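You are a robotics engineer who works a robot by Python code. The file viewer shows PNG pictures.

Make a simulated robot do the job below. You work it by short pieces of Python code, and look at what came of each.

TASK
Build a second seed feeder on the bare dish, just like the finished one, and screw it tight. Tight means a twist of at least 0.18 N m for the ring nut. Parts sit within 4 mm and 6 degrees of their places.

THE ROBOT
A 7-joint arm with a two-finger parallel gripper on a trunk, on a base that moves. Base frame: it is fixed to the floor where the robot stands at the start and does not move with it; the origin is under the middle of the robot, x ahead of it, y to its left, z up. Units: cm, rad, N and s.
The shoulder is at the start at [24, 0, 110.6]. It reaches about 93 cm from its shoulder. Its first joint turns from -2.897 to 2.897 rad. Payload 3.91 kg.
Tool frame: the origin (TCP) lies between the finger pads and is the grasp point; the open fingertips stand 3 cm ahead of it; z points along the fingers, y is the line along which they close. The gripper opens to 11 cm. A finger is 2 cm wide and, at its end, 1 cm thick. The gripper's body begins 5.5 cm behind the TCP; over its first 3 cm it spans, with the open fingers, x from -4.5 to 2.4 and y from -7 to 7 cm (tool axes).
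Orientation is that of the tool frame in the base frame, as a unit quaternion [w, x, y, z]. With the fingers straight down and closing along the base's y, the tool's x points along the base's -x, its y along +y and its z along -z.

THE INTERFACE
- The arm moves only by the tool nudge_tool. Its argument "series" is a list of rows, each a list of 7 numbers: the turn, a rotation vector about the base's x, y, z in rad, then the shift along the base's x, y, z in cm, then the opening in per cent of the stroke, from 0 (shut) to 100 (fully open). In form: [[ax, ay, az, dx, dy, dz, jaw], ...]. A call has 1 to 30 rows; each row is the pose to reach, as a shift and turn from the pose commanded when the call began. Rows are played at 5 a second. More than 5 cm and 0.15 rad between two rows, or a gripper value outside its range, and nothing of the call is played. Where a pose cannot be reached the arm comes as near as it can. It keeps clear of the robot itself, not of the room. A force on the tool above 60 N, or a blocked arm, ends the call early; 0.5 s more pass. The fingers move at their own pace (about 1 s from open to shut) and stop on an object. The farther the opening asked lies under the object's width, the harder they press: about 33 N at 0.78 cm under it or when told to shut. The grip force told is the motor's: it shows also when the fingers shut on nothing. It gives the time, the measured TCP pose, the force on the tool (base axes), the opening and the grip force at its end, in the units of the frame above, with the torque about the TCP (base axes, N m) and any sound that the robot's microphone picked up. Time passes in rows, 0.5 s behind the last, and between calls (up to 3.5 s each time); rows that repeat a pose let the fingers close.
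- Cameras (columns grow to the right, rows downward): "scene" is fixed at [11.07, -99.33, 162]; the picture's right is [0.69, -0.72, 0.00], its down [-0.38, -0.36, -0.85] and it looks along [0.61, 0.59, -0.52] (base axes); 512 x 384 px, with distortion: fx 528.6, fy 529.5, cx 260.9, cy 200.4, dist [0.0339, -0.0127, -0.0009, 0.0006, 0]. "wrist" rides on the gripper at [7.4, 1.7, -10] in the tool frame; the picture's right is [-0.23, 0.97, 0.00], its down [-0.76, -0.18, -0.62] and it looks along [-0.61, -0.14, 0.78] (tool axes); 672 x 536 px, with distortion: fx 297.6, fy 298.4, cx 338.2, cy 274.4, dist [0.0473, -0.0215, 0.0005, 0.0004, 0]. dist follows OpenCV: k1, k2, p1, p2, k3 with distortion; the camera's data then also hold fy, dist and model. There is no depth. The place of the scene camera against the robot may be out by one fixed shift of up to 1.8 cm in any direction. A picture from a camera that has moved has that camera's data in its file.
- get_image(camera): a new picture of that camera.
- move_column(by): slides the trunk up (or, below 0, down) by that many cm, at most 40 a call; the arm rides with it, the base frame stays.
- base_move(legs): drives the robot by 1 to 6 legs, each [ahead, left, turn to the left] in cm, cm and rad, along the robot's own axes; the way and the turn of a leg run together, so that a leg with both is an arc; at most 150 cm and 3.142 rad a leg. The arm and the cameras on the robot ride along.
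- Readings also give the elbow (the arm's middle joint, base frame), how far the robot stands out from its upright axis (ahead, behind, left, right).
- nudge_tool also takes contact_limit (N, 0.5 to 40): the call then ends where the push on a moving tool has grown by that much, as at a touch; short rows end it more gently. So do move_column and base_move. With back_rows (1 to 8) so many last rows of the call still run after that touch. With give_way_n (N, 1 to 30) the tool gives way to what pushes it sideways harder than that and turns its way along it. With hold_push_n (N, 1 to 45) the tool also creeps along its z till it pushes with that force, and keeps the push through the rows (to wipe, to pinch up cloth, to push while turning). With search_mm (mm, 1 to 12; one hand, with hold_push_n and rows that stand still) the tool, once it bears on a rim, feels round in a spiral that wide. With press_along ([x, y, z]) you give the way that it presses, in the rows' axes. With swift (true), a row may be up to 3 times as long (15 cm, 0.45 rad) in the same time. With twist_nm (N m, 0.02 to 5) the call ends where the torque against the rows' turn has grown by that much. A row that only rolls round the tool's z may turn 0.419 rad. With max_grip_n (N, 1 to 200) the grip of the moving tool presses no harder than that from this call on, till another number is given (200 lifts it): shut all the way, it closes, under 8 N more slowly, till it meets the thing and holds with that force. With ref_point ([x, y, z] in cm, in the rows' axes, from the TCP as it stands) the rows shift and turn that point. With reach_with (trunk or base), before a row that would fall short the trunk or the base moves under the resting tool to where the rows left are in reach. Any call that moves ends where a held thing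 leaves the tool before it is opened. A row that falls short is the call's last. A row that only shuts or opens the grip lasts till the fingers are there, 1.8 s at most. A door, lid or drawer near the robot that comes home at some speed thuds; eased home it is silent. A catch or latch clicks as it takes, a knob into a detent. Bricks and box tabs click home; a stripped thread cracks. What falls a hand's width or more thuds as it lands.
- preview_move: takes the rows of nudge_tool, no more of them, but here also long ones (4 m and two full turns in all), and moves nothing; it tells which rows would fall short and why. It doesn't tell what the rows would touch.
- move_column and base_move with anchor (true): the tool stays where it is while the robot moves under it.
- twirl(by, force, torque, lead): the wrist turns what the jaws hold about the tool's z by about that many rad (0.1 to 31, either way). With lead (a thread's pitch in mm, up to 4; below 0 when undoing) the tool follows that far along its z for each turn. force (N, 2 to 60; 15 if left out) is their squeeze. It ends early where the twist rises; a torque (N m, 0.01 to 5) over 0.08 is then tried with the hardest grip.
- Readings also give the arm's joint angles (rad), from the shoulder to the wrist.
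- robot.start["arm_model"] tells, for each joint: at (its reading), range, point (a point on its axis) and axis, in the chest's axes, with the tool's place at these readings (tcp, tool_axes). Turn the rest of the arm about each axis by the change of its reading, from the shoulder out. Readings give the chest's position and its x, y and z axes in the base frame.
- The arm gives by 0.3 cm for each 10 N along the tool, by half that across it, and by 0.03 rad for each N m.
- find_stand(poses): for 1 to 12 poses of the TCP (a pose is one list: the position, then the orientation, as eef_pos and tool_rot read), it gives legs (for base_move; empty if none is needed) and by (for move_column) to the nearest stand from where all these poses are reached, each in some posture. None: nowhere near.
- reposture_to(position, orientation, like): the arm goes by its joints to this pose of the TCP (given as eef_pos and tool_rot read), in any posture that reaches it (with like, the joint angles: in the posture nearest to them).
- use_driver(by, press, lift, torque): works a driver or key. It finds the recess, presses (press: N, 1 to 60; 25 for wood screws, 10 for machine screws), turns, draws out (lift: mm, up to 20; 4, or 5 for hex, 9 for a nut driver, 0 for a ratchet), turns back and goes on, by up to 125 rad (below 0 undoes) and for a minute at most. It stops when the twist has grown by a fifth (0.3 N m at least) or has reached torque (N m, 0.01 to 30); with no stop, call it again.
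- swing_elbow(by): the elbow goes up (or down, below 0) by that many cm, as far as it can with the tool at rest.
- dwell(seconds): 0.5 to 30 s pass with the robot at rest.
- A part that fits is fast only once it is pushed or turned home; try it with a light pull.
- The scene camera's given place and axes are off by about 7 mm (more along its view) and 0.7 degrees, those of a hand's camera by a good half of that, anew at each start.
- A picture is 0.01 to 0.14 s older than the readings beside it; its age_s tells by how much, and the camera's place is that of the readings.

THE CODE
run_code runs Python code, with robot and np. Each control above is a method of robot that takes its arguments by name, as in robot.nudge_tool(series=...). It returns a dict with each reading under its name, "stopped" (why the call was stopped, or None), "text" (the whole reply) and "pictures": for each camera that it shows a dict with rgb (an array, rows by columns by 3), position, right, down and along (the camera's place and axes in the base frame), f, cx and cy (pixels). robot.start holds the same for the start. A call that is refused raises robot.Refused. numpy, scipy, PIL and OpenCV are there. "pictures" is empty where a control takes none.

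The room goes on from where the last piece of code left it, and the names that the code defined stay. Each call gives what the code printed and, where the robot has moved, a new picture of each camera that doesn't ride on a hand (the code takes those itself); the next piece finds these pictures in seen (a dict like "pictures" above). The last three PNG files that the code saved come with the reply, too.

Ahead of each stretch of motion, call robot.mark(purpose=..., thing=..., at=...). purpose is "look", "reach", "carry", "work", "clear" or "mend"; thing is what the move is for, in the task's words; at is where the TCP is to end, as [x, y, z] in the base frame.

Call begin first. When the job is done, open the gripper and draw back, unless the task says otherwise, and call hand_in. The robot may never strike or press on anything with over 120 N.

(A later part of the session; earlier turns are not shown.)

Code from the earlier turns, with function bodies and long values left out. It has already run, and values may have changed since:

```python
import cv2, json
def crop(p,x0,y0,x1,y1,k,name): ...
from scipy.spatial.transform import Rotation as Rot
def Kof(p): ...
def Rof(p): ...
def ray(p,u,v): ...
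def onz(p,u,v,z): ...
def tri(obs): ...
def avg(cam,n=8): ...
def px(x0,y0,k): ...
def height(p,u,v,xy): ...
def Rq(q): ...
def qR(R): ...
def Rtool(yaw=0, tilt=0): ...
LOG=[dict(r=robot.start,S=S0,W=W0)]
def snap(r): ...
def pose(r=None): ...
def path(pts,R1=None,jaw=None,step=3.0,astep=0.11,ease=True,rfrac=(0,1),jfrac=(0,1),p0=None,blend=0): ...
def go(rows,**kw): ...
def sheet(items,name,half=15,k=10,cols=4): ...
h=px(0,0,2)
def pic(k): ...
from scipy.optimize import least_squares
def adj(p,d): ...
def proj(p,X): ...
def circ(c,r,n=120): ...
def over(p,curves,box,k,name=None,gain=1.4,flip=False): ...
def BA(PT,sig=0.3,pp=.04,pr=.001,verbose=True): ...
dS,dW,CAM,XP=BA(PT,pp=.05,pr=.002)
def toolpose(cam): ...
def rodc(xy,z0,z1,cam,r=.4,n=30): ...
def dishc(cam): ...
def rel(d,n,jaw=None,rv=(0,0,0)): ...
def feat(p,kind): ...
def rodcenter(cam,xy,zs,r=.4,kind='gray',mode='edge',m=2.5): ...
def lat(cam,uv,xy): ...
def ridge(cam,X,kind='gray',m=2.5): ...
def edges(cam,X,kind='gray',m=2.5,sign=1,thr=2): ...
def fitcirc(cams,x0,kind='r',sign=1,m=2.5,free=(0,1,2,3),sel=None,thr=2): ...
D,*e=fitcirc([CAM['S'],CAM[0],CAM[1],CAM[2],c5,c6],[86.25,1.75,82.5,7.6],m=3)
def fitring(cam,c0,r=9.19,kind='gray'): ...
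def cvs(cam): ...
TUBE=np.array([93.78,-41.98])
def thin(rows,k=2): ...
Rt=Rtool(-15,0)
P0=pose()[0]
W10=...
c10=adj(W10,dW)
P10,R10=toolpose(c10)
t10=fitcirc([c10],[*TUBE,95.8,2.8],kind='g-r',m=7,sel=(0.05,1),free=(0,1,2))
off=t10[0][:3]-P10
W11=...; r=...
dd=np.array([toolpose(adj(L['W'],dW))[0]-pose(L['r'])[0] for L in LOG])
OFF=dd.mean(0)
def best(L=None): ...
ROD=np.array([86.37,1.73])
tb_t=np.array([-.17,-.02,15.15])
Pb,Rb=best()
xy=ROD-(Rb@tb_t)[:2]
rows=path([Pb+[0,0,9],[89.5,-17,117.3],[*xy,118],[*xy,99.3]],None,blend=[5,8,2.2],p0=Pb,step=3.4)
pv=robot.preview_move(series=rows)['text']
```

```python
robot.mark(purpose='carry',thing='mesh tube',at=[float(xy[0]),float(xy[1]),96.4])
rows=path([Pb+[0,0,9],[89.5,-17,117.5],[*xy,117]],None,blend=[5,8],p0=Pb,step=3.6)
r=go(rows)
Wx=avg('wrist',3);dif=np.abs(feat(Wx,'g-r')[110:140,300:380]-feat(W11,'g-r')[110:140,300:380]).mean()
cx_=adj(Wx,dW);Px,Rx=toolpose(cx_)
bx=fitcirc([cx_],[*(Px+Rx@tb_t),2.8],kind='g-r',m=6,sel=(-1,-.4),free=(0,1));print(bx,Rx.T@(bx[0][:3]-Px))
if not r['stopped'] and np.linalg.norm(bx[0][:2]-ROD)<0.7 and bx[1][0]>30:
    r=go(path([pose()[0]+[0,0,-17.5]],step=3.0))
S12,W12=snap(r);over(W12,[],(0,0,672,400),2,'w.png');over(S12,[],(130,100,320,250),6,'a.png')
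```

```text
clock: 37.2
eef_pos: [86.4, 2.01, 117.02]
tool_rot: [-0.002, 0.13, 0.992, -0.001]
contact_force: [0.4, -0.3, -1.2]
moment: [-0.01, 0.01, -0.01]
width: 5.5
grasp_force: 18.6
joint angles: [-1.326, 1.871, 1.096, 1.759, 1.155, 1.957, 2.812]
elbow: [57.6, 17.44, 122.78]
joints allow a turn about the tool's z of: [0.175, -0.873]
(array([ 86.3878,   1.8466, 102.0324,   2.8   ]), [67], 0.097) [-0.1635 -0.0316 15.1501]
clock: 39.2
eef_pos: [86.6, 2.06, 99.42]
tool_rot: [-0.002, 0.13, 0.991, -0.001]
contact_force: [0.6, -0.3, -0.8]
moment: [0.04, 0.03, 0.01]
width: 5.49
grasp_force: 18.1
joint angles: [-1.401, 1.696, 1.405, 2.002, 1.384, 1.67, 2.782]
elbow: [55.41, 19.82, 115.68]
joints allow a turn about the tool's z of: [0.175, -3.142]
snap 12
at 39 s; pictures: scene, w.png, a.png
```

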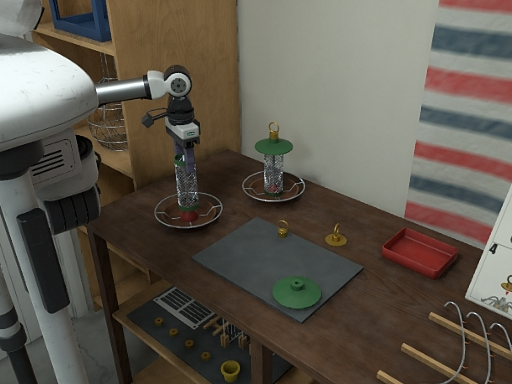

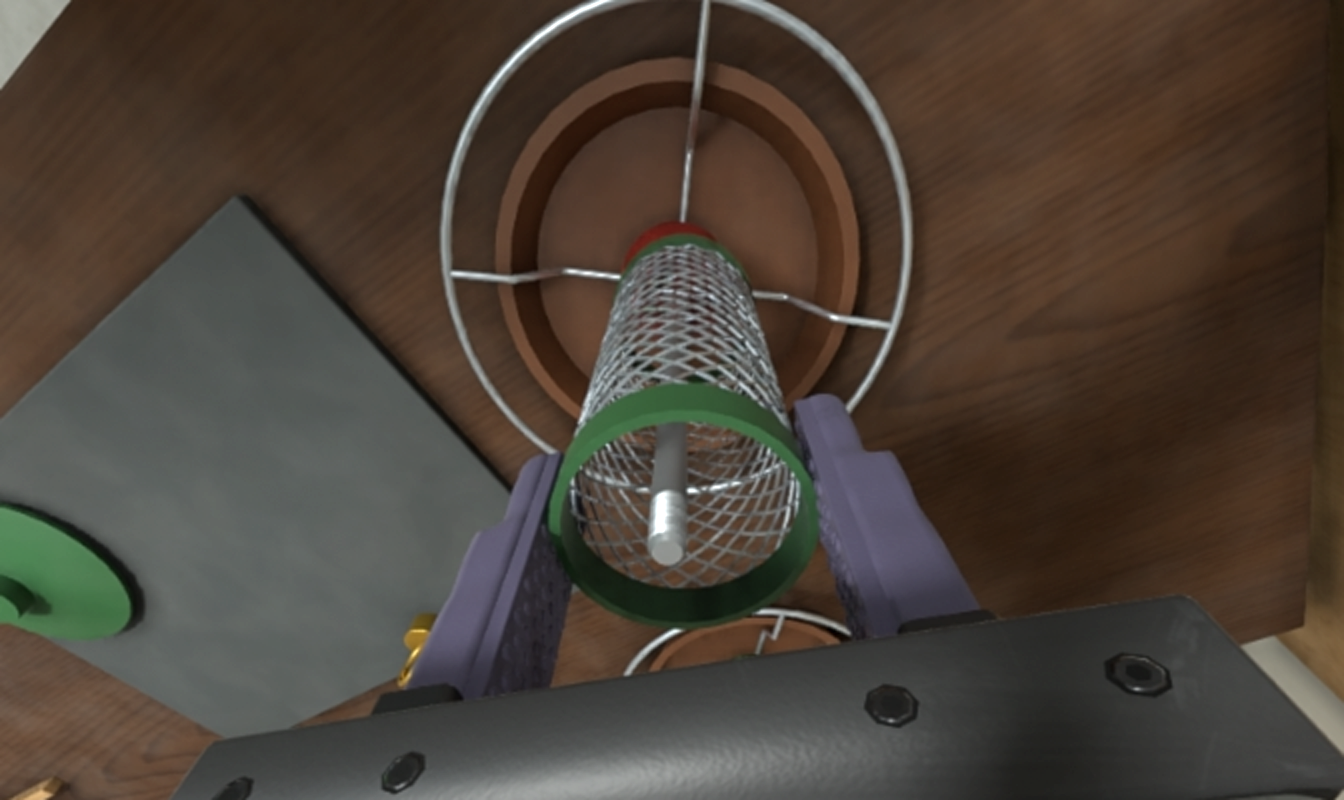

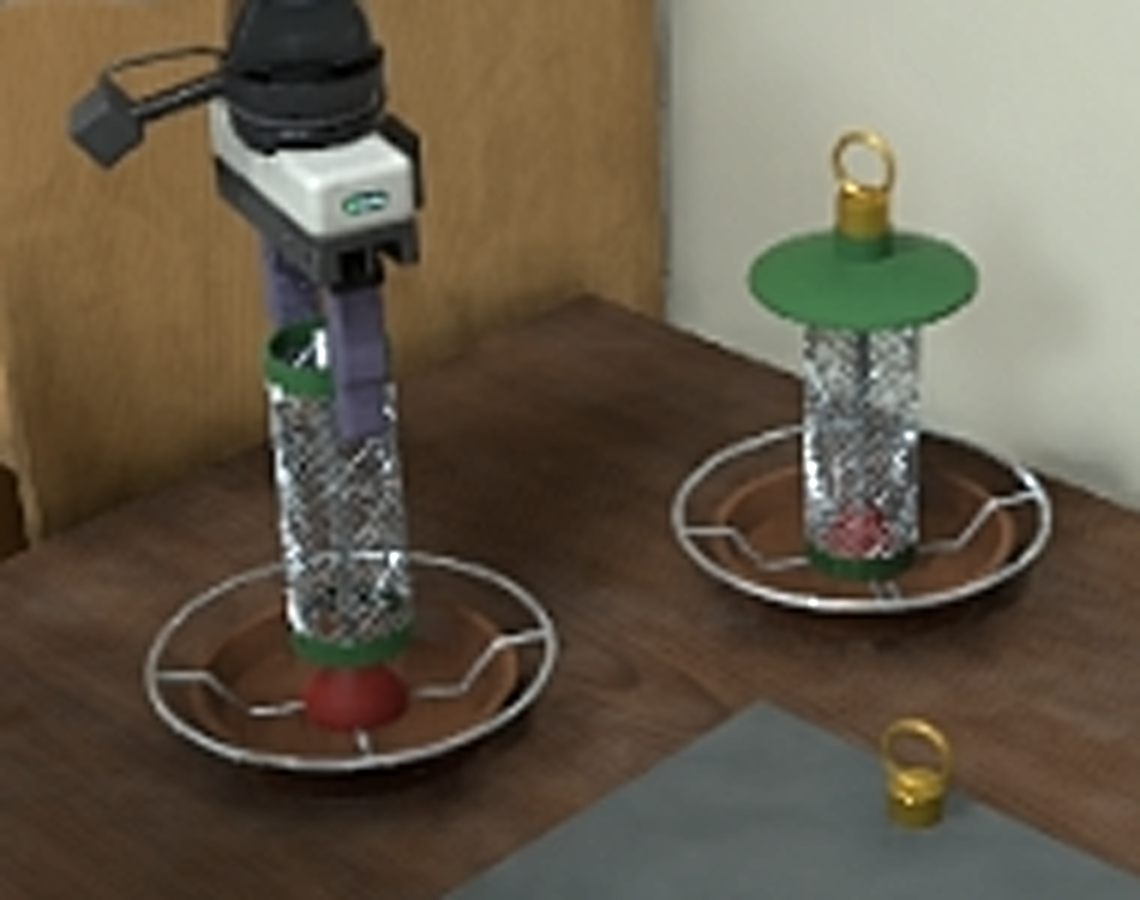

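```python
c12=adj(W12,dW);P12,R12=toolpose(c12)
d12=fitcirc([c12],D,m=5,free=(0,1,2));print('dish',d12)
d12b=fitcirc([c12],D,m=5,free=(0,1));print('dish',d12b)
cn=fitcirc([c12],[*d12[0][:2],d12[0][2]-1.55,2.43],kind='g',sign=-1,m=4,sel=(-1,-.5),free=(0,1));print('cone',cn)
bot=P12+R12@tb_t;top=P12+R12@[-.11,-.02,.17];print('bottom',bot,'top',top)
print('rod top',onz(c12,*h(666.5,549),100.15))
over(c12,[circ(d12[0][:3],D[3],120),circ(cn[0][:3],2.43,50),circ(bot,2.8,50),circ([*d12[0][:2],100.15],.4,20)],(215,10,465,320),4,'a.png')
```

```text
dish (array([86.3587,  1.6587, 82.3732,  7.6051]), [158], 0.097)
dish (array([86.3597,  1.6604, 82.4358,  7.6051]), [157], 0.2)
cone (array([86.3387,  1.6336, 80.8232,  2.43  ]), [51], 0.152)
bottom [86.6616  1.8299 84.2731] top [86.6783  1.8629 99.2532]
rod top [ 86.2311   1.7154 100.15  ]
at 39 s; pictures: a.png
```

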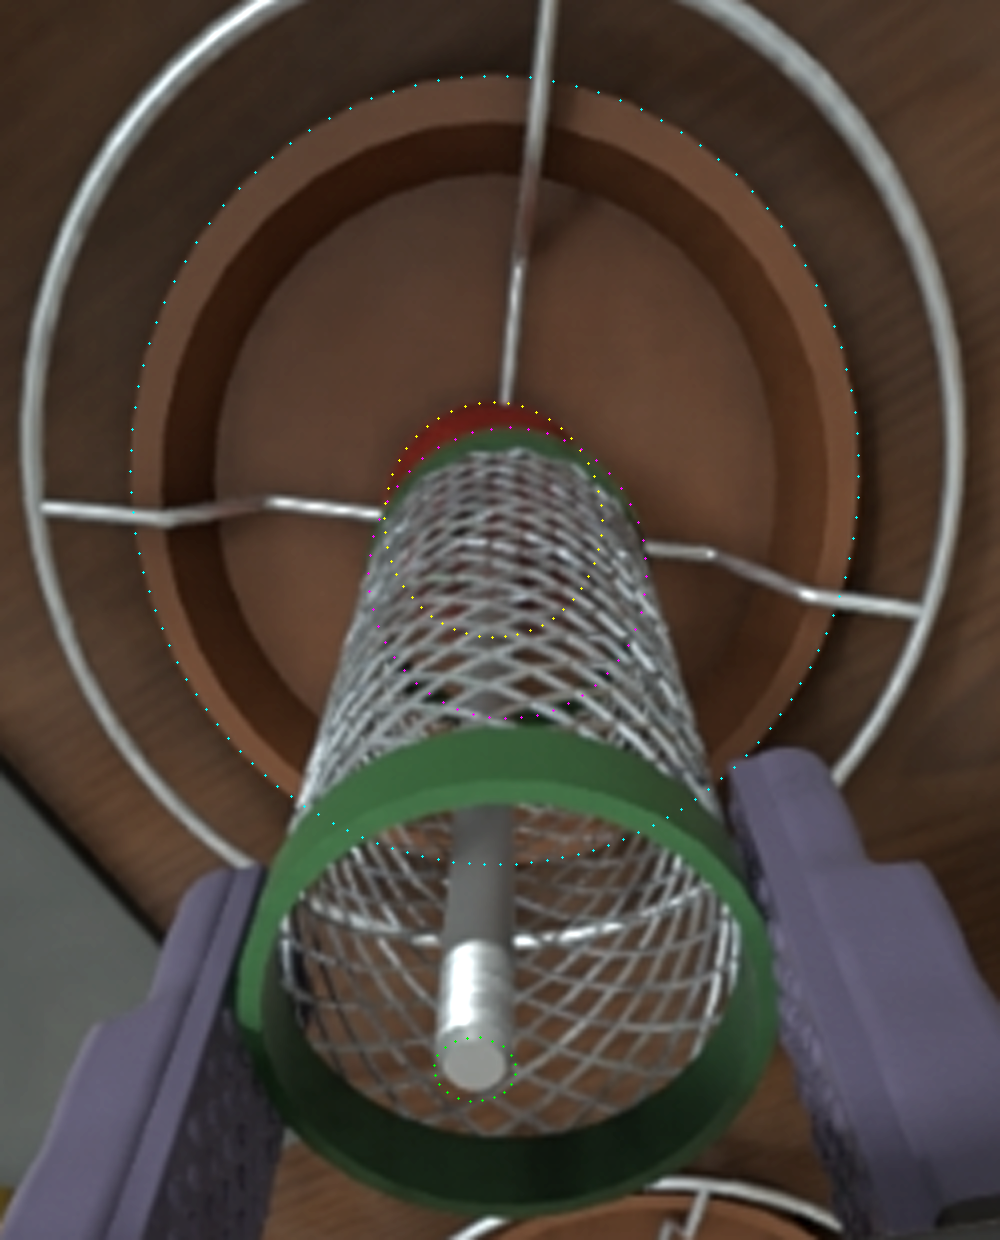

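```python
rows=[[0,0,0,-0.30,-0.18,-z,0] for z in [.7,1.3,1.8,2.2,2.5,2.7,2.9,3.1,3.3,3.5,3.7]]
r=go(rows,contact_limit=6)
S13,W13=snap(r);over(W13,[],(0,0,672,400),2,'w.png');over(S13,[],(130,100,320,250),6,'a.png')
Pb,Rb=best();print(Pb+Rb@tb_t)
```

```text
clock: 42.0
eef_pos: [86.03, 1.66, 96.3]
tool_rot: [-0.001, 0.13, 0.991, 0.001]
contact_force: [0.5, 0.3, 0.3]
moment: [0.08, -0.04, -0.01]
width: 5.5
grasp_force: 18.8
joint angles: [-1.414, 1.66, 1.461, 2.042, 1.442, 1.63, 2.763]
elbow: [54.97, 20.11, 114.33]
joints allow a turn about the tool's z of: [0.175, -4.363]
stopped in row 11: the force on the tool changed by as much as was asked; the commanded pose now lies on the row's line, as far along as the tool got
snap 13
[86.0524  1.5872 81.113 ]
at 42 s; pictures: scene, w.png, a.png
```

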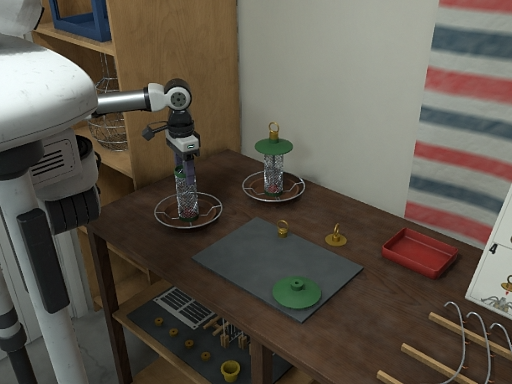

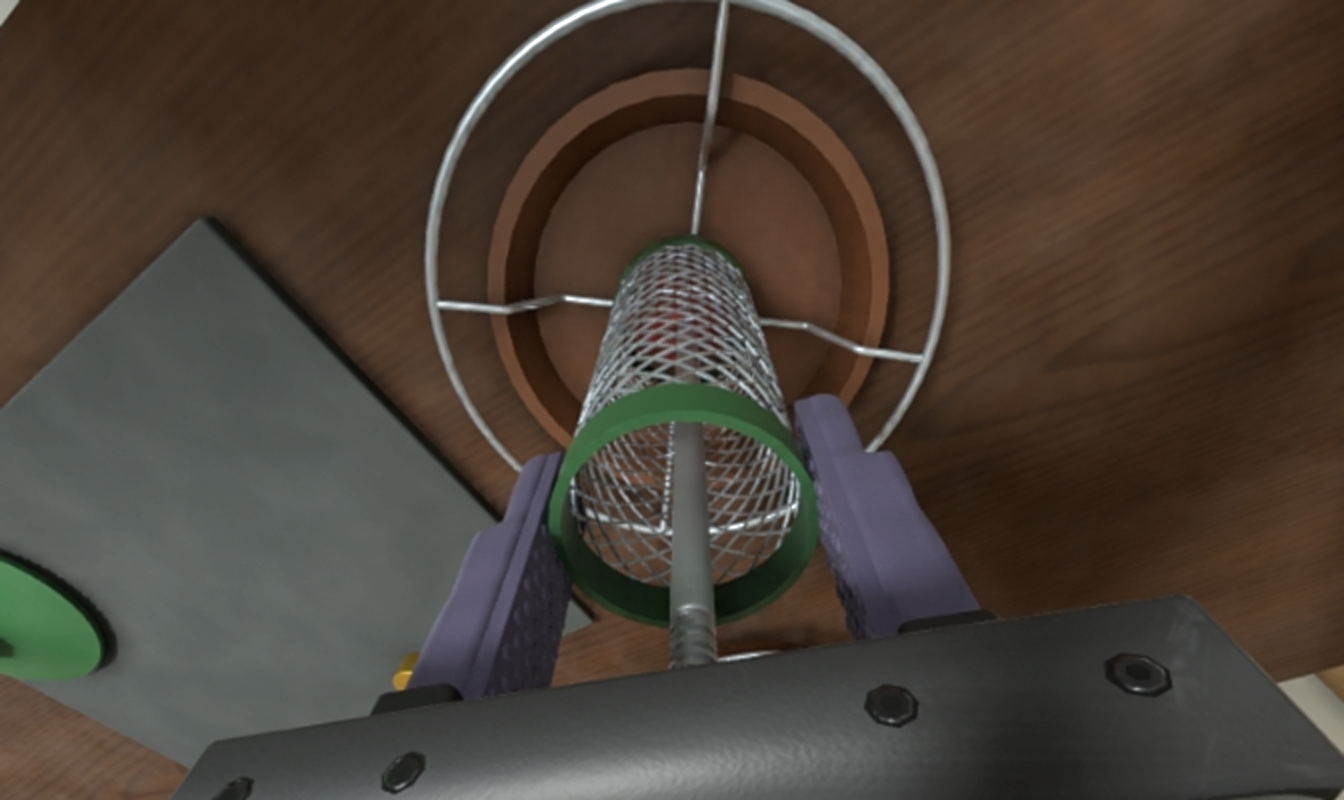

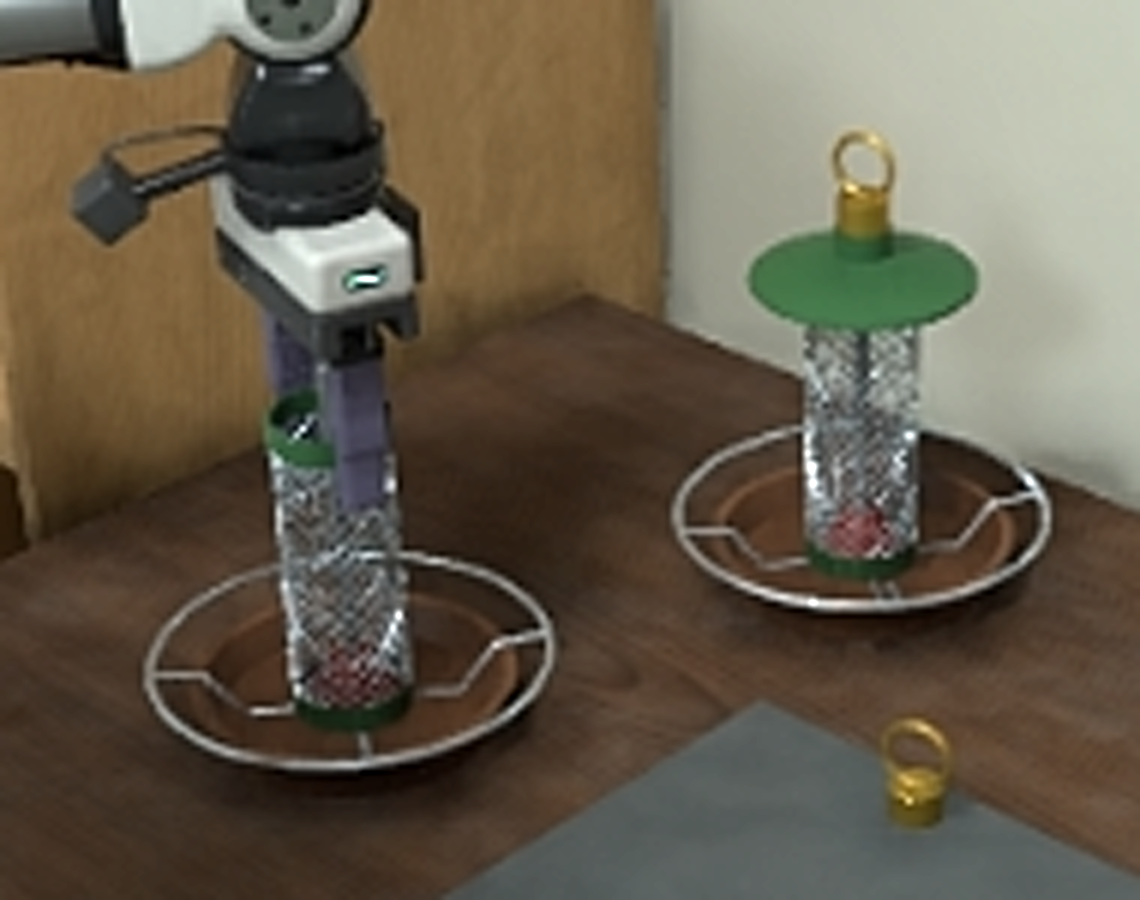

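```python
robot.mark(purpose='clear',thing='mesh tube',at=[86.1,1.7,105.5])
r=go(rel([0,0,0],1,jaw=64))
LID=np.array([82.48,-41.17]);Rl=Rtool(-12,0)
rows=path([Pb+[0,0,10.5],[*LID,99],[*LID,88.3]],Rl,40,blend=[3,7],p0=Pb,rfrac=(.3,.8),jfrac=(.3,.75),step=3.8)
pv=robot.preview_move(series=rows)['text'];print(len(rows),pv);print((np.array(rows)[:,3:6]+Pb)[:8])
if 'fall short' not in pv and r['width']>6.5:
    robot.mark(purpose='reach',thing='roof',at=[82.48,-41.17,86.05])
    r=go(rows);S14,W14=snap(r);over(W14,[],(0,0,672,400),2,'w.png');over(S14,[],(140,100,380,320),5,'a.png')
```

```text
clock: 42.8
eef_pos: [85.97, 1.64, 96.31]
tool_rot: [-0.001, 0.13, 0.991, 0.001]
contact_force: [0.5, 0.3, 0.7]
mean force: [0.02, 0.4, 0.11]
moment: [0.01, -0.02, 0.01]
width: 7.0
grasp_force: 0.1
joint angles: [-1.415, 1.66, 1.459, 2.046, 1.442, 1.63, 2.761]
elbow: [54.97, 20.11, 114.33]
joints allow a turn about the tool's z of: [0.175, -4.363]
21 every row is in reach
[[ 85.9586   1.6611  97.6751]
 [ 85.9586   1.6611  99.5399]
 [ 85.9586   1.6611 101.8103]
 [ 85.9546   1.6119 104.4359]
 [ 85.8011  -0.2781 106.3037]
 [ 85.5452  -3.4289 105.8409]
 [ 85.2731  -6.779  105.2337]
 [ 84.9877 -10.2928 104.5968]]
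clock: 47.4
eef_pos: [82.52, -41.33, 88.34]
tool_rot: [-0.001, 0.104, 0.995, -0.001]
contact_force: [-0.4, 0.5, -0.9]
moment: [-0.03, -0.01, 0.05]
width: 4.34
grasp_force: 0.1
joint angles: [-0.34, 1.761, 1.747, 1.984, 1.463, 1.332, 1.735]
elbow: [80.75, -5.94, 117.38]
joints allow a turn about the tool's z of: [1.222, -4.887]
snap 14
at 47 s; pictures: scene, w.png, a.png
```

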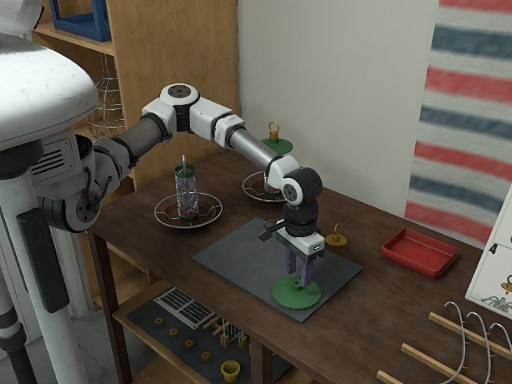

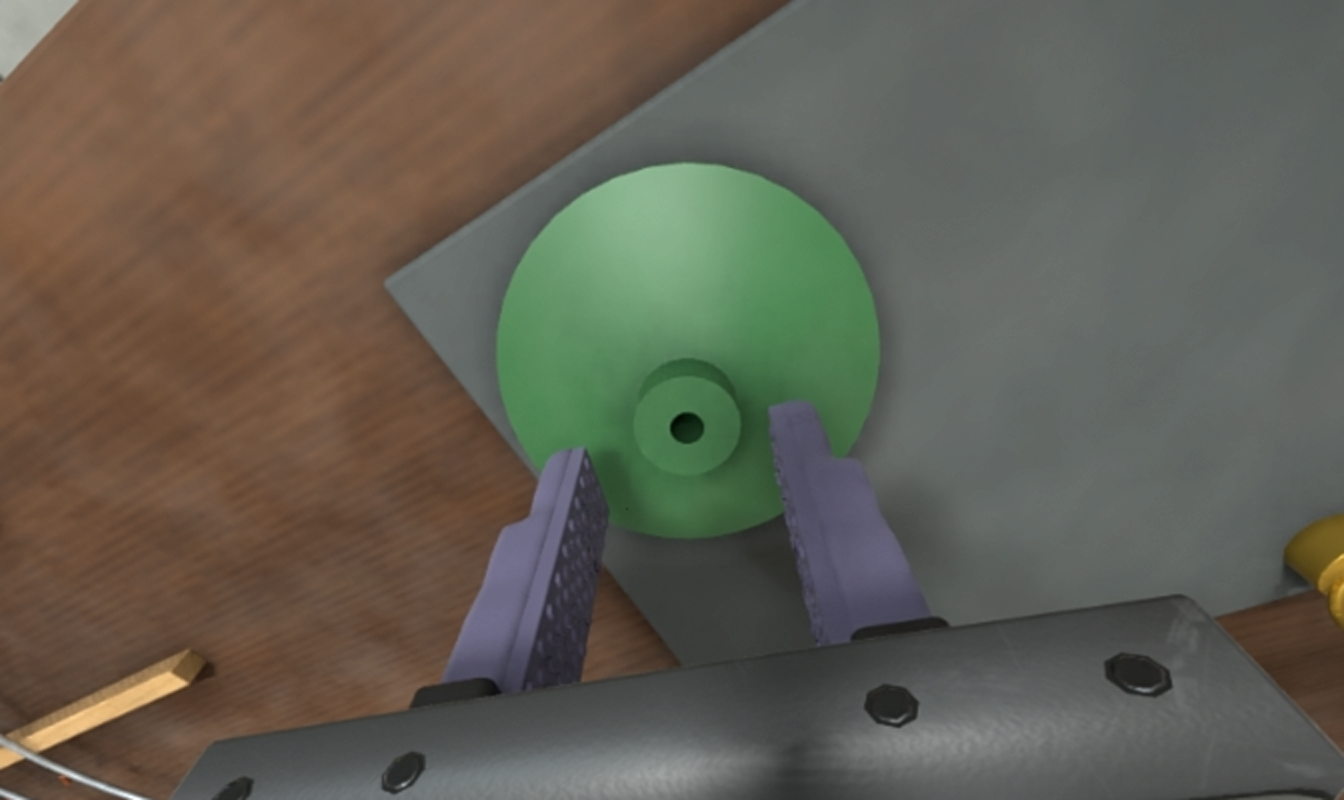

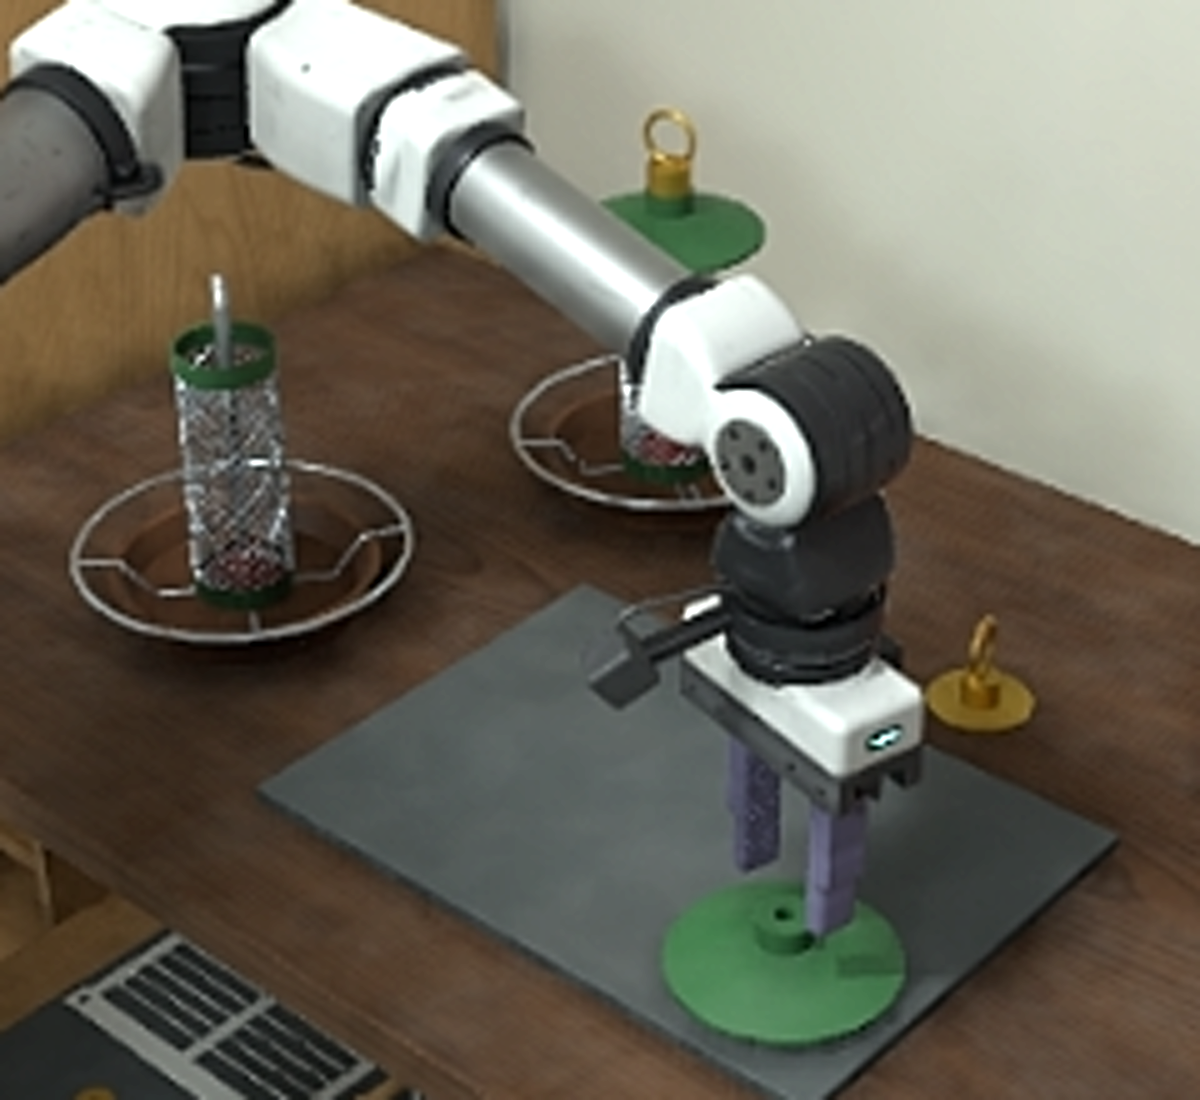

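```python
c14=adj(W14,dW);P14,R14=toolpose(c14)
l14=fitcirc([c14],[*LID,81.6,5.47],kind='g',m=6,free=(0,1,2));print(l14,P14)
hh=onz(c14,*h(687,428),l14[0][2]+2.5);h14=fitcirc([c14],[*hh,.45],kind='g',sign=-1,m=3,free=(0,1,3));print(h14)
d=h14[0][:3]+[0,0,-1.0+3]-P14;print(d)
if np.linalg.norm(d[:2])<.6 and -2.6<d[2]<-1.9:
    r=go([[0,0,0,float(d[0]),float(d[1]),float(d[2]*t),j] for t,j in((.45,38),(.8,36),(1,35))],contact_limit=4)
    r=go(rel([0,0,0],1,jaw=0),max_grip_n=200)
    S15,W15=snap(r);c15=adj(W15,dW);P15,R15=toolpose(c15)
    l15=fitcirc([c15],[*LID,81.6,5.47],kind='g',m=6,free=(0,1,2));print(l15,P15,R15.T@(l15[0][:3]-P15))
    h15=fitcirc([c15],[*(l15[0][:3]+[0,0,2.5]),.45],kind='g',sign=-1,m=4,free=(0,1,3));print(h15,R15.T@(h15[0][:3]-P15))
    over(c15,[circ(l15[0][:3],5.47),circ(h15[0][:3],h15[0][3],20)],(220,100,470,320),4,'w.png')
```

```text
(array([ 82.3895, -41.1097,  81.6224,   5.47  ]), [154], 0.1) [ 82.562  -41.271   88.4219]
(array([ 82.3765, -41.1047,  84.1224,   0.4409]), [180], 0.051)
[-0.1856  0.1663 -2.2995]
clock: 48.8
eef_pos: [82.32, -41.04, 85.94]
tool_rot: [-0.001, 0.104, 0.995, -0.001]
contact_force: [-0.3, -0.8, 0.7]
moment: [-0.03, -0.02, -0.02]
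width: 4.0
grasp_force: 0.1
joint angles: [-0.339, 1.73, 1.794, 1.99, 1.51, 1.302, 1.723]
elbow: [80.98, -6.0, 115.73]
joints allow a turn about the tool's z of: [1.222, -4.887]
clock: 49.8
eef_pos: [82.37, -40.98, 85.96]
tool_rot: [-0.001, 0.104, 0.995, -0.001]
contact_force: [0.0, -0.8, 3.5]
mean force: [0.41, -0.31, 1.42]
moment: [0.07, -0.06, -0.03]
width: 2.63
grasp_force: 33.5
joint angles: [-0.337, 1.731, 1.792, 1.99, 1.508, 1.302, 1.723]
elbow: [81.17, -6.13, 115.66]
joints allow a turn about the tool's z of: [1.222, -4.887]
snap 15
(array([ 82.3116, -41.0823,  81.571 ,   5.47  ]), [151], 0.147) [ 82.2865 -41.031   85.9781] [-0.0481 -0.0268  4.4071]
(array([ 82.3105, -41.0515,  84.071 ,   0.4446]), [180], 0.053) [-0.0334 -0.0072  1.907 ]
at 50 s; pictures: scene, w.png
```

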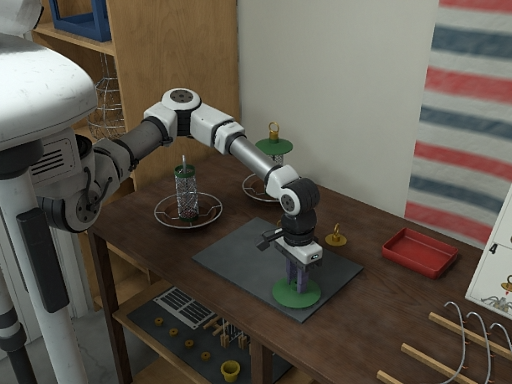

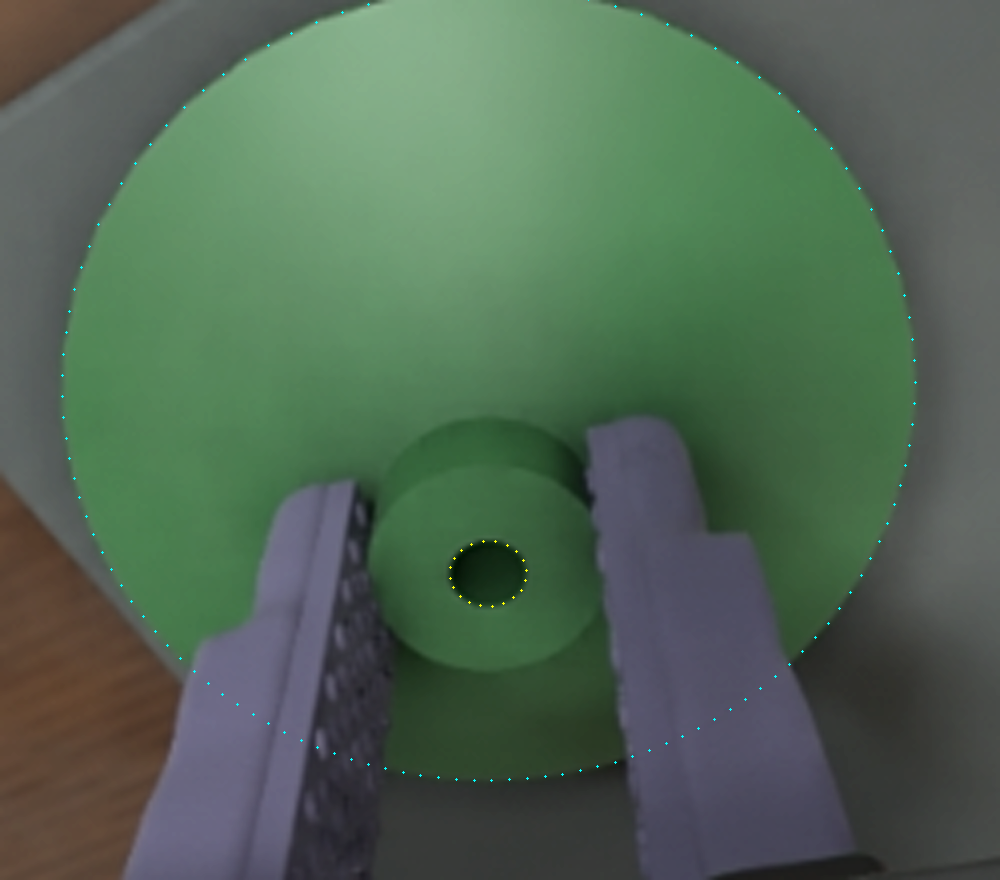

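```python
for k in (10,12,13,14,15):
    sc=adj(LOG[k]['S'],dS);print(k,fitring(sc,[*ROD,83.7])[0],fitcirc([sc],D,free=(0,1))[0])
for k in (10,14,15):
    sc=adj(LOG[k]['S'],dS);print(k,[round(lat(sc,u,ROD),2) for z,u,w_ in rodcenter(sc,ROD,[98.3,99,99.5],kind='b',m=1.5)])
c13=adj(W13,dW);print(fitcirc([c13],D,m=5,free=(0,1,2)))
Pb,Rb=best();ROD=np.array([86.27,1.70])
lid_t=np.array([-.05,-.02,5.25]);xy=ROD-(Rb@lid_t)[:2]
robot.mark(purpose='carry',thing='roof',at=[float(xy[0]),float(xy[1]),100.9])
rows=path([Pb+[0,0,9],[84.8,-15,107.3],[*xy,106.6]],None,blend=[5,8],p0=Pb,step=3.5)
pv=robot.preview_move(series=rows)['text'];print(len(rows),pv)
if 'fall short' not in pv:
    r=go(rows);S16,W16=snap(r);over(W16,[],(0,0,672,400),2,'w.png');over(S16,[],(130,90,320,250),6,'a.png')
```

```text
10 [ 0.0352 -0.1117 -0.0001  0.0062] [86.3036  1.7094 82.4358  7.6051]
12 [ 0.0449 -0.1135 -0.0015  0.0064] [86.2017  1.5704 82.4358  7.6051]
13 [ 0.0834 -0.1347 -0.0007  0.0063] [86.2485  1.6227 82.4358  7.6051]
14 [ 0.0784 -0.1327  0.0004  0.0055] [86.1719  1.5609 82.4358  7.6051]
15 [ 0.0782 -0.1305  0.0004  0.0055] [86.1721  1.5555 82.4358  7.6051]
10 [0.09, 0.09, 0.08]
14 [0.11, 0.09, 0.08]
15 [0.11, 0.09, 0.08]
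(array([86.1727,  1.708 , 82.357 ,  7.6051]), [141], 0.103)
20 every row is in reach
clock: 54.1
eef_pos: [86.36, 1.96, 106.86]
tool_rot: [-0.001, 0.104, 0.995, -0.001]
contact_force: [-0.3, -0.1, -1.0]
moment: [0.02, -0.03, 0.03]
width: 2.63
grasp_force: 32.7
joint angles: [-1.391, 1.777, 1.265, 1.934, 1.26, 1.775, 2.742]
elbow: [55.8, 19.55, 118.95]
joints allow a turn about the tool's z of: [0.175, -1.571]
snap 16
at 54 s; pictures: scene, w.png, a.png
```

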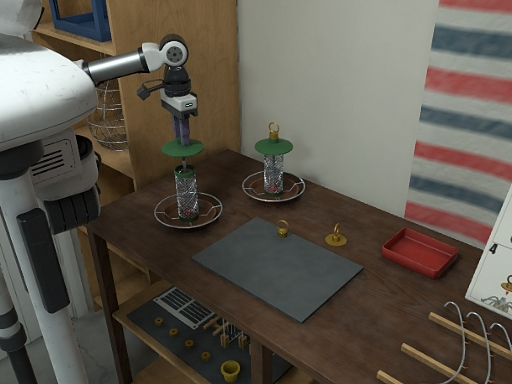

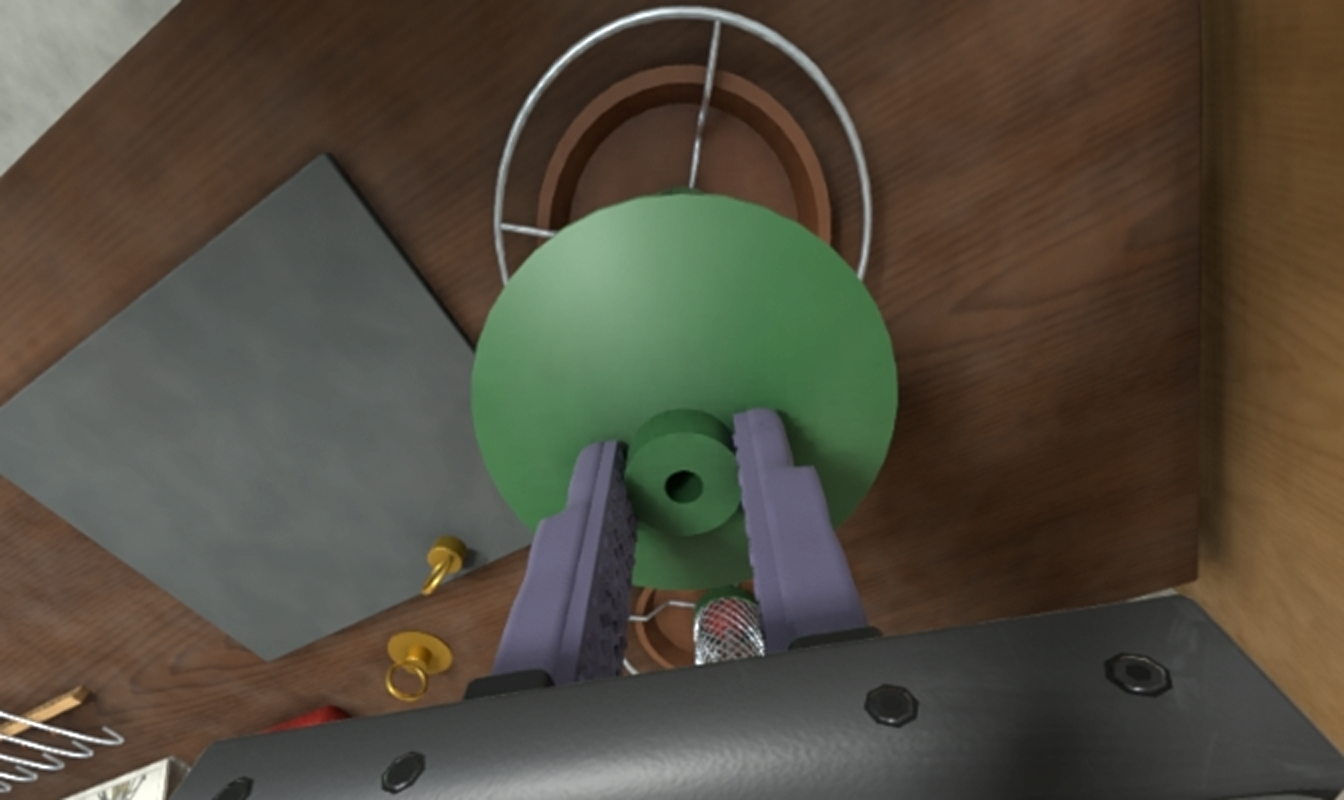

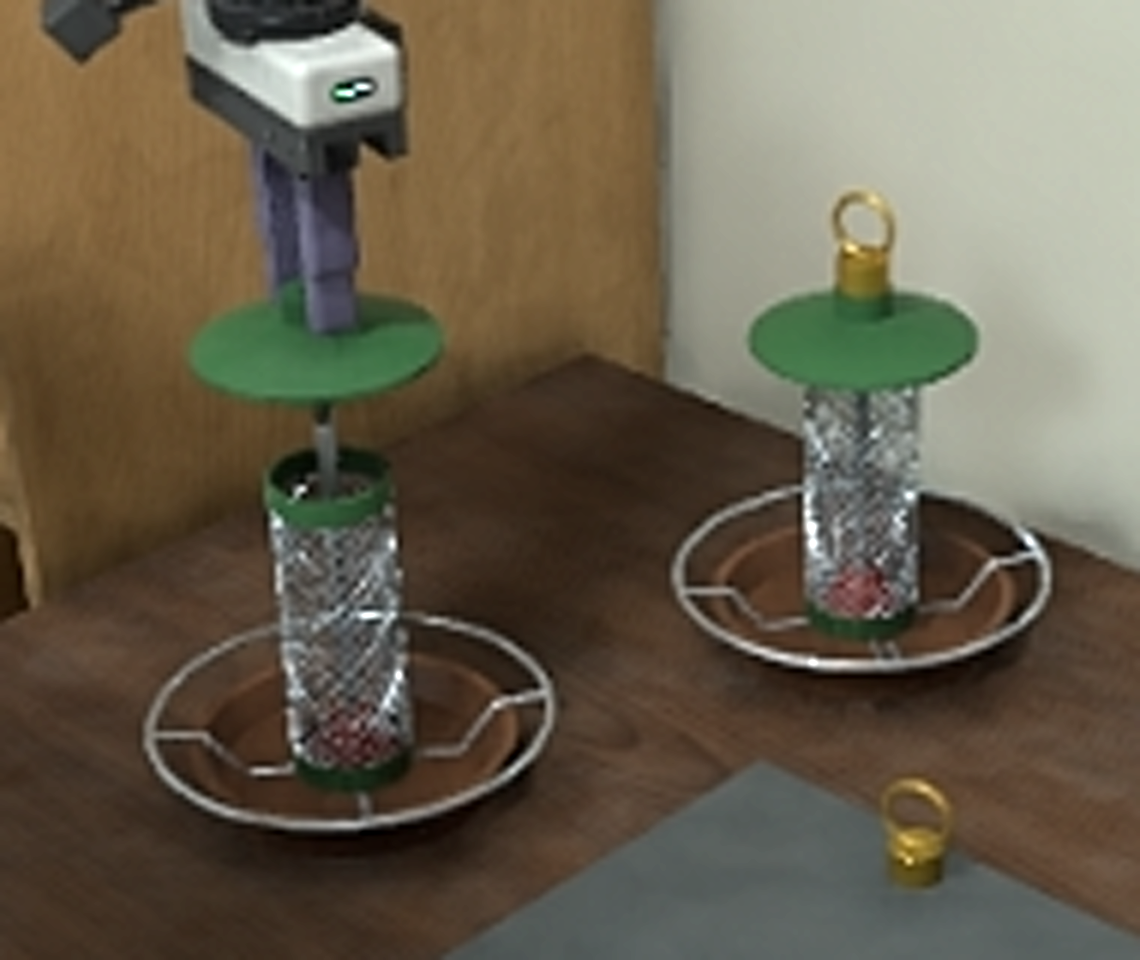

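```python
c16=adj(W16,dW);P16,R16=toolpose(c16);s16=adj(S16,dS)
l16=fitcirc([c16],[*(P16+R16@[-.05,-.02,4.4]),5.47],kind='g',m=4,free=(0,1,2));print('lid',l16,R16.T@(l16[0][:3]-P16))
d16=fitcirc([c16],[*ROD,*D[2:]],m=4,free=(0,1,2),sel=(-1,0));print('dish',d16)
d16=fitcirc([c16],[*ROD,82.38,D[3]],m=4,free=(0,1),sel=(-1,0));print('dish',d16)
for cam,n in((c16,'16'),(c13,'13'),(c12,'12')):
    print(n,'ring out',fitcirc([cam],[*ROD,83.6,9.45],kind='b',m=3,sel=(-1,.3)),'in',fitcirc([cam],[*ROD,83.6,8.95],kind='b',sign=-1,m=3,sel=(-1,.3)))
def latp(cam,X,xy): return lat(cam,proj(cam,X)[0],xy)
for kind in('g-r','r'):
    ls=fitcirc([s16],l16[0],kind=kind,sign=1 if kind=='g-r' else -1,m=2.5,free=(0,1,3),sel=(-.7,.7));print(ls,latp(s16,ls[0][:3],ROD))
    ts=fitcirc([s16],[*ROD,96.15,2.8],kind=kind,sign=1 if kind=='g-r' else -1,m=2,free=(0,1,3),sel=(0,1));print('tube',ts,latp(s16,ts[0][:3],ROD))
print('wrist-based lat: lid',latp(s16,l16[0][:3],ROD),'dish',latp(s16,d16[0][:3],ROD))
for kind in('b','b-r'):
    sc=adj(LOG[15]['S'],dS);print([round(lat(sc,u,ROD),2) for z,u,w_ in rodcenter(sc,ROD,[98.3,99,99.5],kind=kind,m=1.5)])
```

```text
lid (array([ 86.2381,   1.9825, 102.5074,   5.47  ]), [147], 0.154) [-0.0458 -0.026   4.3969]
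dish (array([86.2625,  1.872 , 82.4069,  7.6051]), [86], 0.099)
dish (array([86.2612,  1.8726, 82.38  ,  7.6051]), [86], 0.1)
16 ring out (array([  878.8464,  -393.1488, -3841.9391,  1119.2151]), [91], 0.247) in (array([ 82.3418,   3.7603, 102.7263,   3.8234]), [69], 0.145)
13 ring out (array([ 356.5034, -138.3586, -824.186 ,  386.9129]), [81], 0.148) in (array([ 182.9894,  -48.481 , -240.9605,  138.9405]), [95], 0.151)
12 ring out (array([83.0973,  3.5583, 96.77  ,  4.5429]), [87], 0.198) in (array([ 2046.4516, -1160.0966, -7884.6213,  2810.973 ]), [92], 0.146)
(array([ 86.2103,   1.5059, 102.5074,   5.4513]), [88], 0.1) -0.06726999380843714
tube (array([86.2   ,  1.7279, 96.15  ,  2.7757]), [86], 0.098) 0.07291906581817945
(array([ 85.934 ,   1.2363, 102.5074,   5.5833]), [82], 0.144) -0.004930399067947287
tube (array([86.3316,  1.607 , 96.15  ,  2.6546]), [84], 0.099) -0.10480933462889704
wrist-based lat: lid 0.19308524153810316 dish 0.10947724173603034
[0.03, 0.04, 0.02]
[-0.08, -0.06, -0.05]
at 54 s; pictures: none, as the robot has not moved
```

```python
for i,L in enumerate(LOG):
    print(i,Rot.from_matrix(pose(L['r'])[1].T@toolpose(adj(L['W'],dW))[1]).as_rotvec(),end=';')
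print()
ZT=80.25
def rect(cam,x0,y0,x1,y1,res,z):
    gx,gy=np.meshgrid(np.arange(x0,x1,res),np.arange(y0,y1,res));U=proj(cam,np.c_[gx.ravel(),gy.ravel(),np.full(gx.size,z)]).astype(np.float32)
    im=cv2.remap(cam['rgb'].astype(np.float32),U[:,0].reshape(gx.shape),U[:,1].reshape(gx.shape),cv2.INTER_CUBIC)
    ok=(im[...,0]>im[...,1]*1.15)&(im[...,1]>im[...,2]*1.05)&(im[...,0]>20)&(np.hypot(gx-86.3,gy-1.7)>12)&(np.hypot(gx-113,gy+6)>13)
    g=np.log(im.mean(2).clip(1,None));g=cv2.GaussianBlur(g,(0,0),1)-cv2.GaussianBlur(g,(0,0),6)
    return g,ok
def relpose(ref,cam,z=ZT,box=(70,-45,120,24),res=.08,hw=20,sr=8):
    A,oa=rect(ref,*box,res,z);B,ob=rect(cam,*box,res,z);X=[];Y=[];Wt=[]
    for j in range(hw+sr,A.shape[0]-hw-sr,14):
        for i in range(hw+sr,A.shape[1]-hw-sr,14):
            big=np.s_[j-hw-sr:j+hw+sr+1,i-hw-sr:i+hw+sr+1]
            if oa[big].mean()<.995 or ob[big].mean()<.995: continue
            M=cv2.matchTemplate(B[big],A[j-hw:j+hw+1,i-hw:i+hw+1],cv2.TM_CCOEFF_NORMED);v,u=np.unravel_index(M.argmax(),M.shape)
            if M.max()<.7 or not(0<u<2*sr and 0<v<2*sr): continue
            g=np.array([M[v,u+1]-M[v,u-1],M[v+1,u]-M[v-1,u]])/2;xy_=(M[v+1,u+1]+M[v-1,u-1]-M[v+1,u-1]-M[v-1,u+1])/4
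            H=-np.array([[M[v,u+1]+M[v,u-1]-2*M[v,u],xy_],[xy_,M[v+1,u]+M[v-1,u]-2*M[v,u]]])
            if np.linalg.eigvalsh(H)[0]<.005: continue
            d=(np.array([u-sr,v-sr])+np.linalg.solve(H,g))*res;p=np.array([box[0]+i*res,box[1]+j*res,z])
            X.append(p);Y.append(p+[*d,0]);Wt.append(np.linalg.cholesky(H).T)
    X=np.array(X);Y=np.array(Y);Wt=np.array(Wt);dc=(Y-cam['position'])@Rof(cam).T
    def f(x):
        c=adj(cam,x);d=dc@Rof(c);Q=c['position']+d*((z-c['position'][2])/d[:,2])[:,None]
        return np.r_[np.einsum('nij,nj->ni',Wt,(Q-X)[:,:2]).ravel()/.01,x/[.15,.15,.15,.004,.004,.004]]
    s=least_squares(f,np.zeros(6),loss='soft_l1');print('n',len(X),'rms',np.median(abs(s.fun)),s.x,np.sqrt(np.diag(np.linalg.inv(s.jac.T@s.jac))))
    return adj(cam,s.x)
for ref in (c12,c13,CAM[1]):
    c=relpose(ref,c16);P,R=toolpose(c)
    d_=fitcirc([c],[*ROD,82.38,D[3]],m=4,free=(0,1,2),sel=(-1,0))[0];print(d_, 'need',d_[:2]-(P+R@lid_t)[:2])
print('rod in W12: lat of top vs dish',lat(c12,h(666.5,549),d12[0][:2]))
d13=fitcirc([c13],D,m=5,free=(0,1,2))[0];print('W13',lat(c13,h(693,640),d13[:2]))
```

```text
0 [-0.0005 -0.0007 -0.0007];1 [ 0.0002 -0.0012 -0.0007];2 [0.0002 0.0019 0.0014];3 [-0.      0.0031  0.0021];4 [ 0.0021  0.003  -0.0008];5 [-0.002   0.0033 -0.0015];6 [0.0029 0.0015 0.001 ];7 [ 0.0009  0.0036 -0.0003];8 [ 0.0022  0.005  -0.0002];9 [-0.001   0.0034  0.0002];10 [-0.0013  0.0012  0.0004];11 [ 0.0016 -0.0008 -0.0011];12 [-0.0001  0.0008 -0.0003];13 [ 0.0035  0.0017 -0.0002];14 [0.0009 0.0004 0.0013];15 [0.0019 0.0012 0.0001];16 [ 0.0032  0.002  -0.0011];
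n 192 rms 0.13761574779409524 [-0.0825 -0.0586  0.2099  0.0026  0.0015 -0.    ] [0.0325 0.0306 0.0132 0.0008 0.0006 0.0004]
[86.3655  1.678  82.2205  7.6051] need [ 0.0599 -0.1543]
n 157 rms 0.13572990220791614 [-0.0694 -0.201   0.1779  0.0008  0.003   0.0005] [0.0389 0.039  0.0172 0.001  0.0008 0.0005]
[86.1707  1.7205 82.1487  7.6051] need [ 0.0151 -0.1665]
n 131 rms 0.45799545782305695 [-0.2531  0.2732  0.1202 -0.0041  0.0009  0.0005] [0.0291 0.0244 0.0093 0.0006 0.0005 0.0003]
[86.271   1.5461 82.4649  7.6051] need [-0.0585 -0.0971]
rod in W12: lat of top vs dish -0.016192270892819074
W13 0.04073905805460029
at 54 s; pictures: none, as the robot has not moved
```

```python
zs=[.6,1.0,1.25,1.45,1.65,1.85,2.1,2.5,3,3.5,4,4.5,4.9,5.2,5.45,5.7,5.9,6.1,6.3,6.5,6.7]
r=go([[0,0,0,-0.02,-0.11,-z,0] for z in zs],contact_limit=5)
S17,W17=snap(r);over(W17,[],(0,0,672,400),2,'w.png');over(S17,[],(130,90,320,250),6,'a.png')
Pb,Rb=best();print(Pb+Rb@lid_t)
```

```text
clock: 57.1
eef_pos: [86.3, 1.77, 103.03]
tool_rot: [-0.003, 0.103, 0.995, -0.001]
contact_force: [-3.1, 2.8, -1.4]
moment: [0.11, 0.12, -0.02]
width: 2.63
grasp_force: 33.0
joint angles: [-1.396, 1.738, 1.337, 1.979, 1.318, 1.719, 2.726]
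elbow: [55.7, 19.56, 117.56]
joints allow a turn about the tool's z of: [0.175, -2.269]
stopped in row 12: the force on the tool changed by as much as was asked; the commanded pose now lies on the row's line, as far along as the tool got
snap 17
[86.3131  1.6479 97.7977]
at 57 s; pictures: scene, w.png, a.png
```

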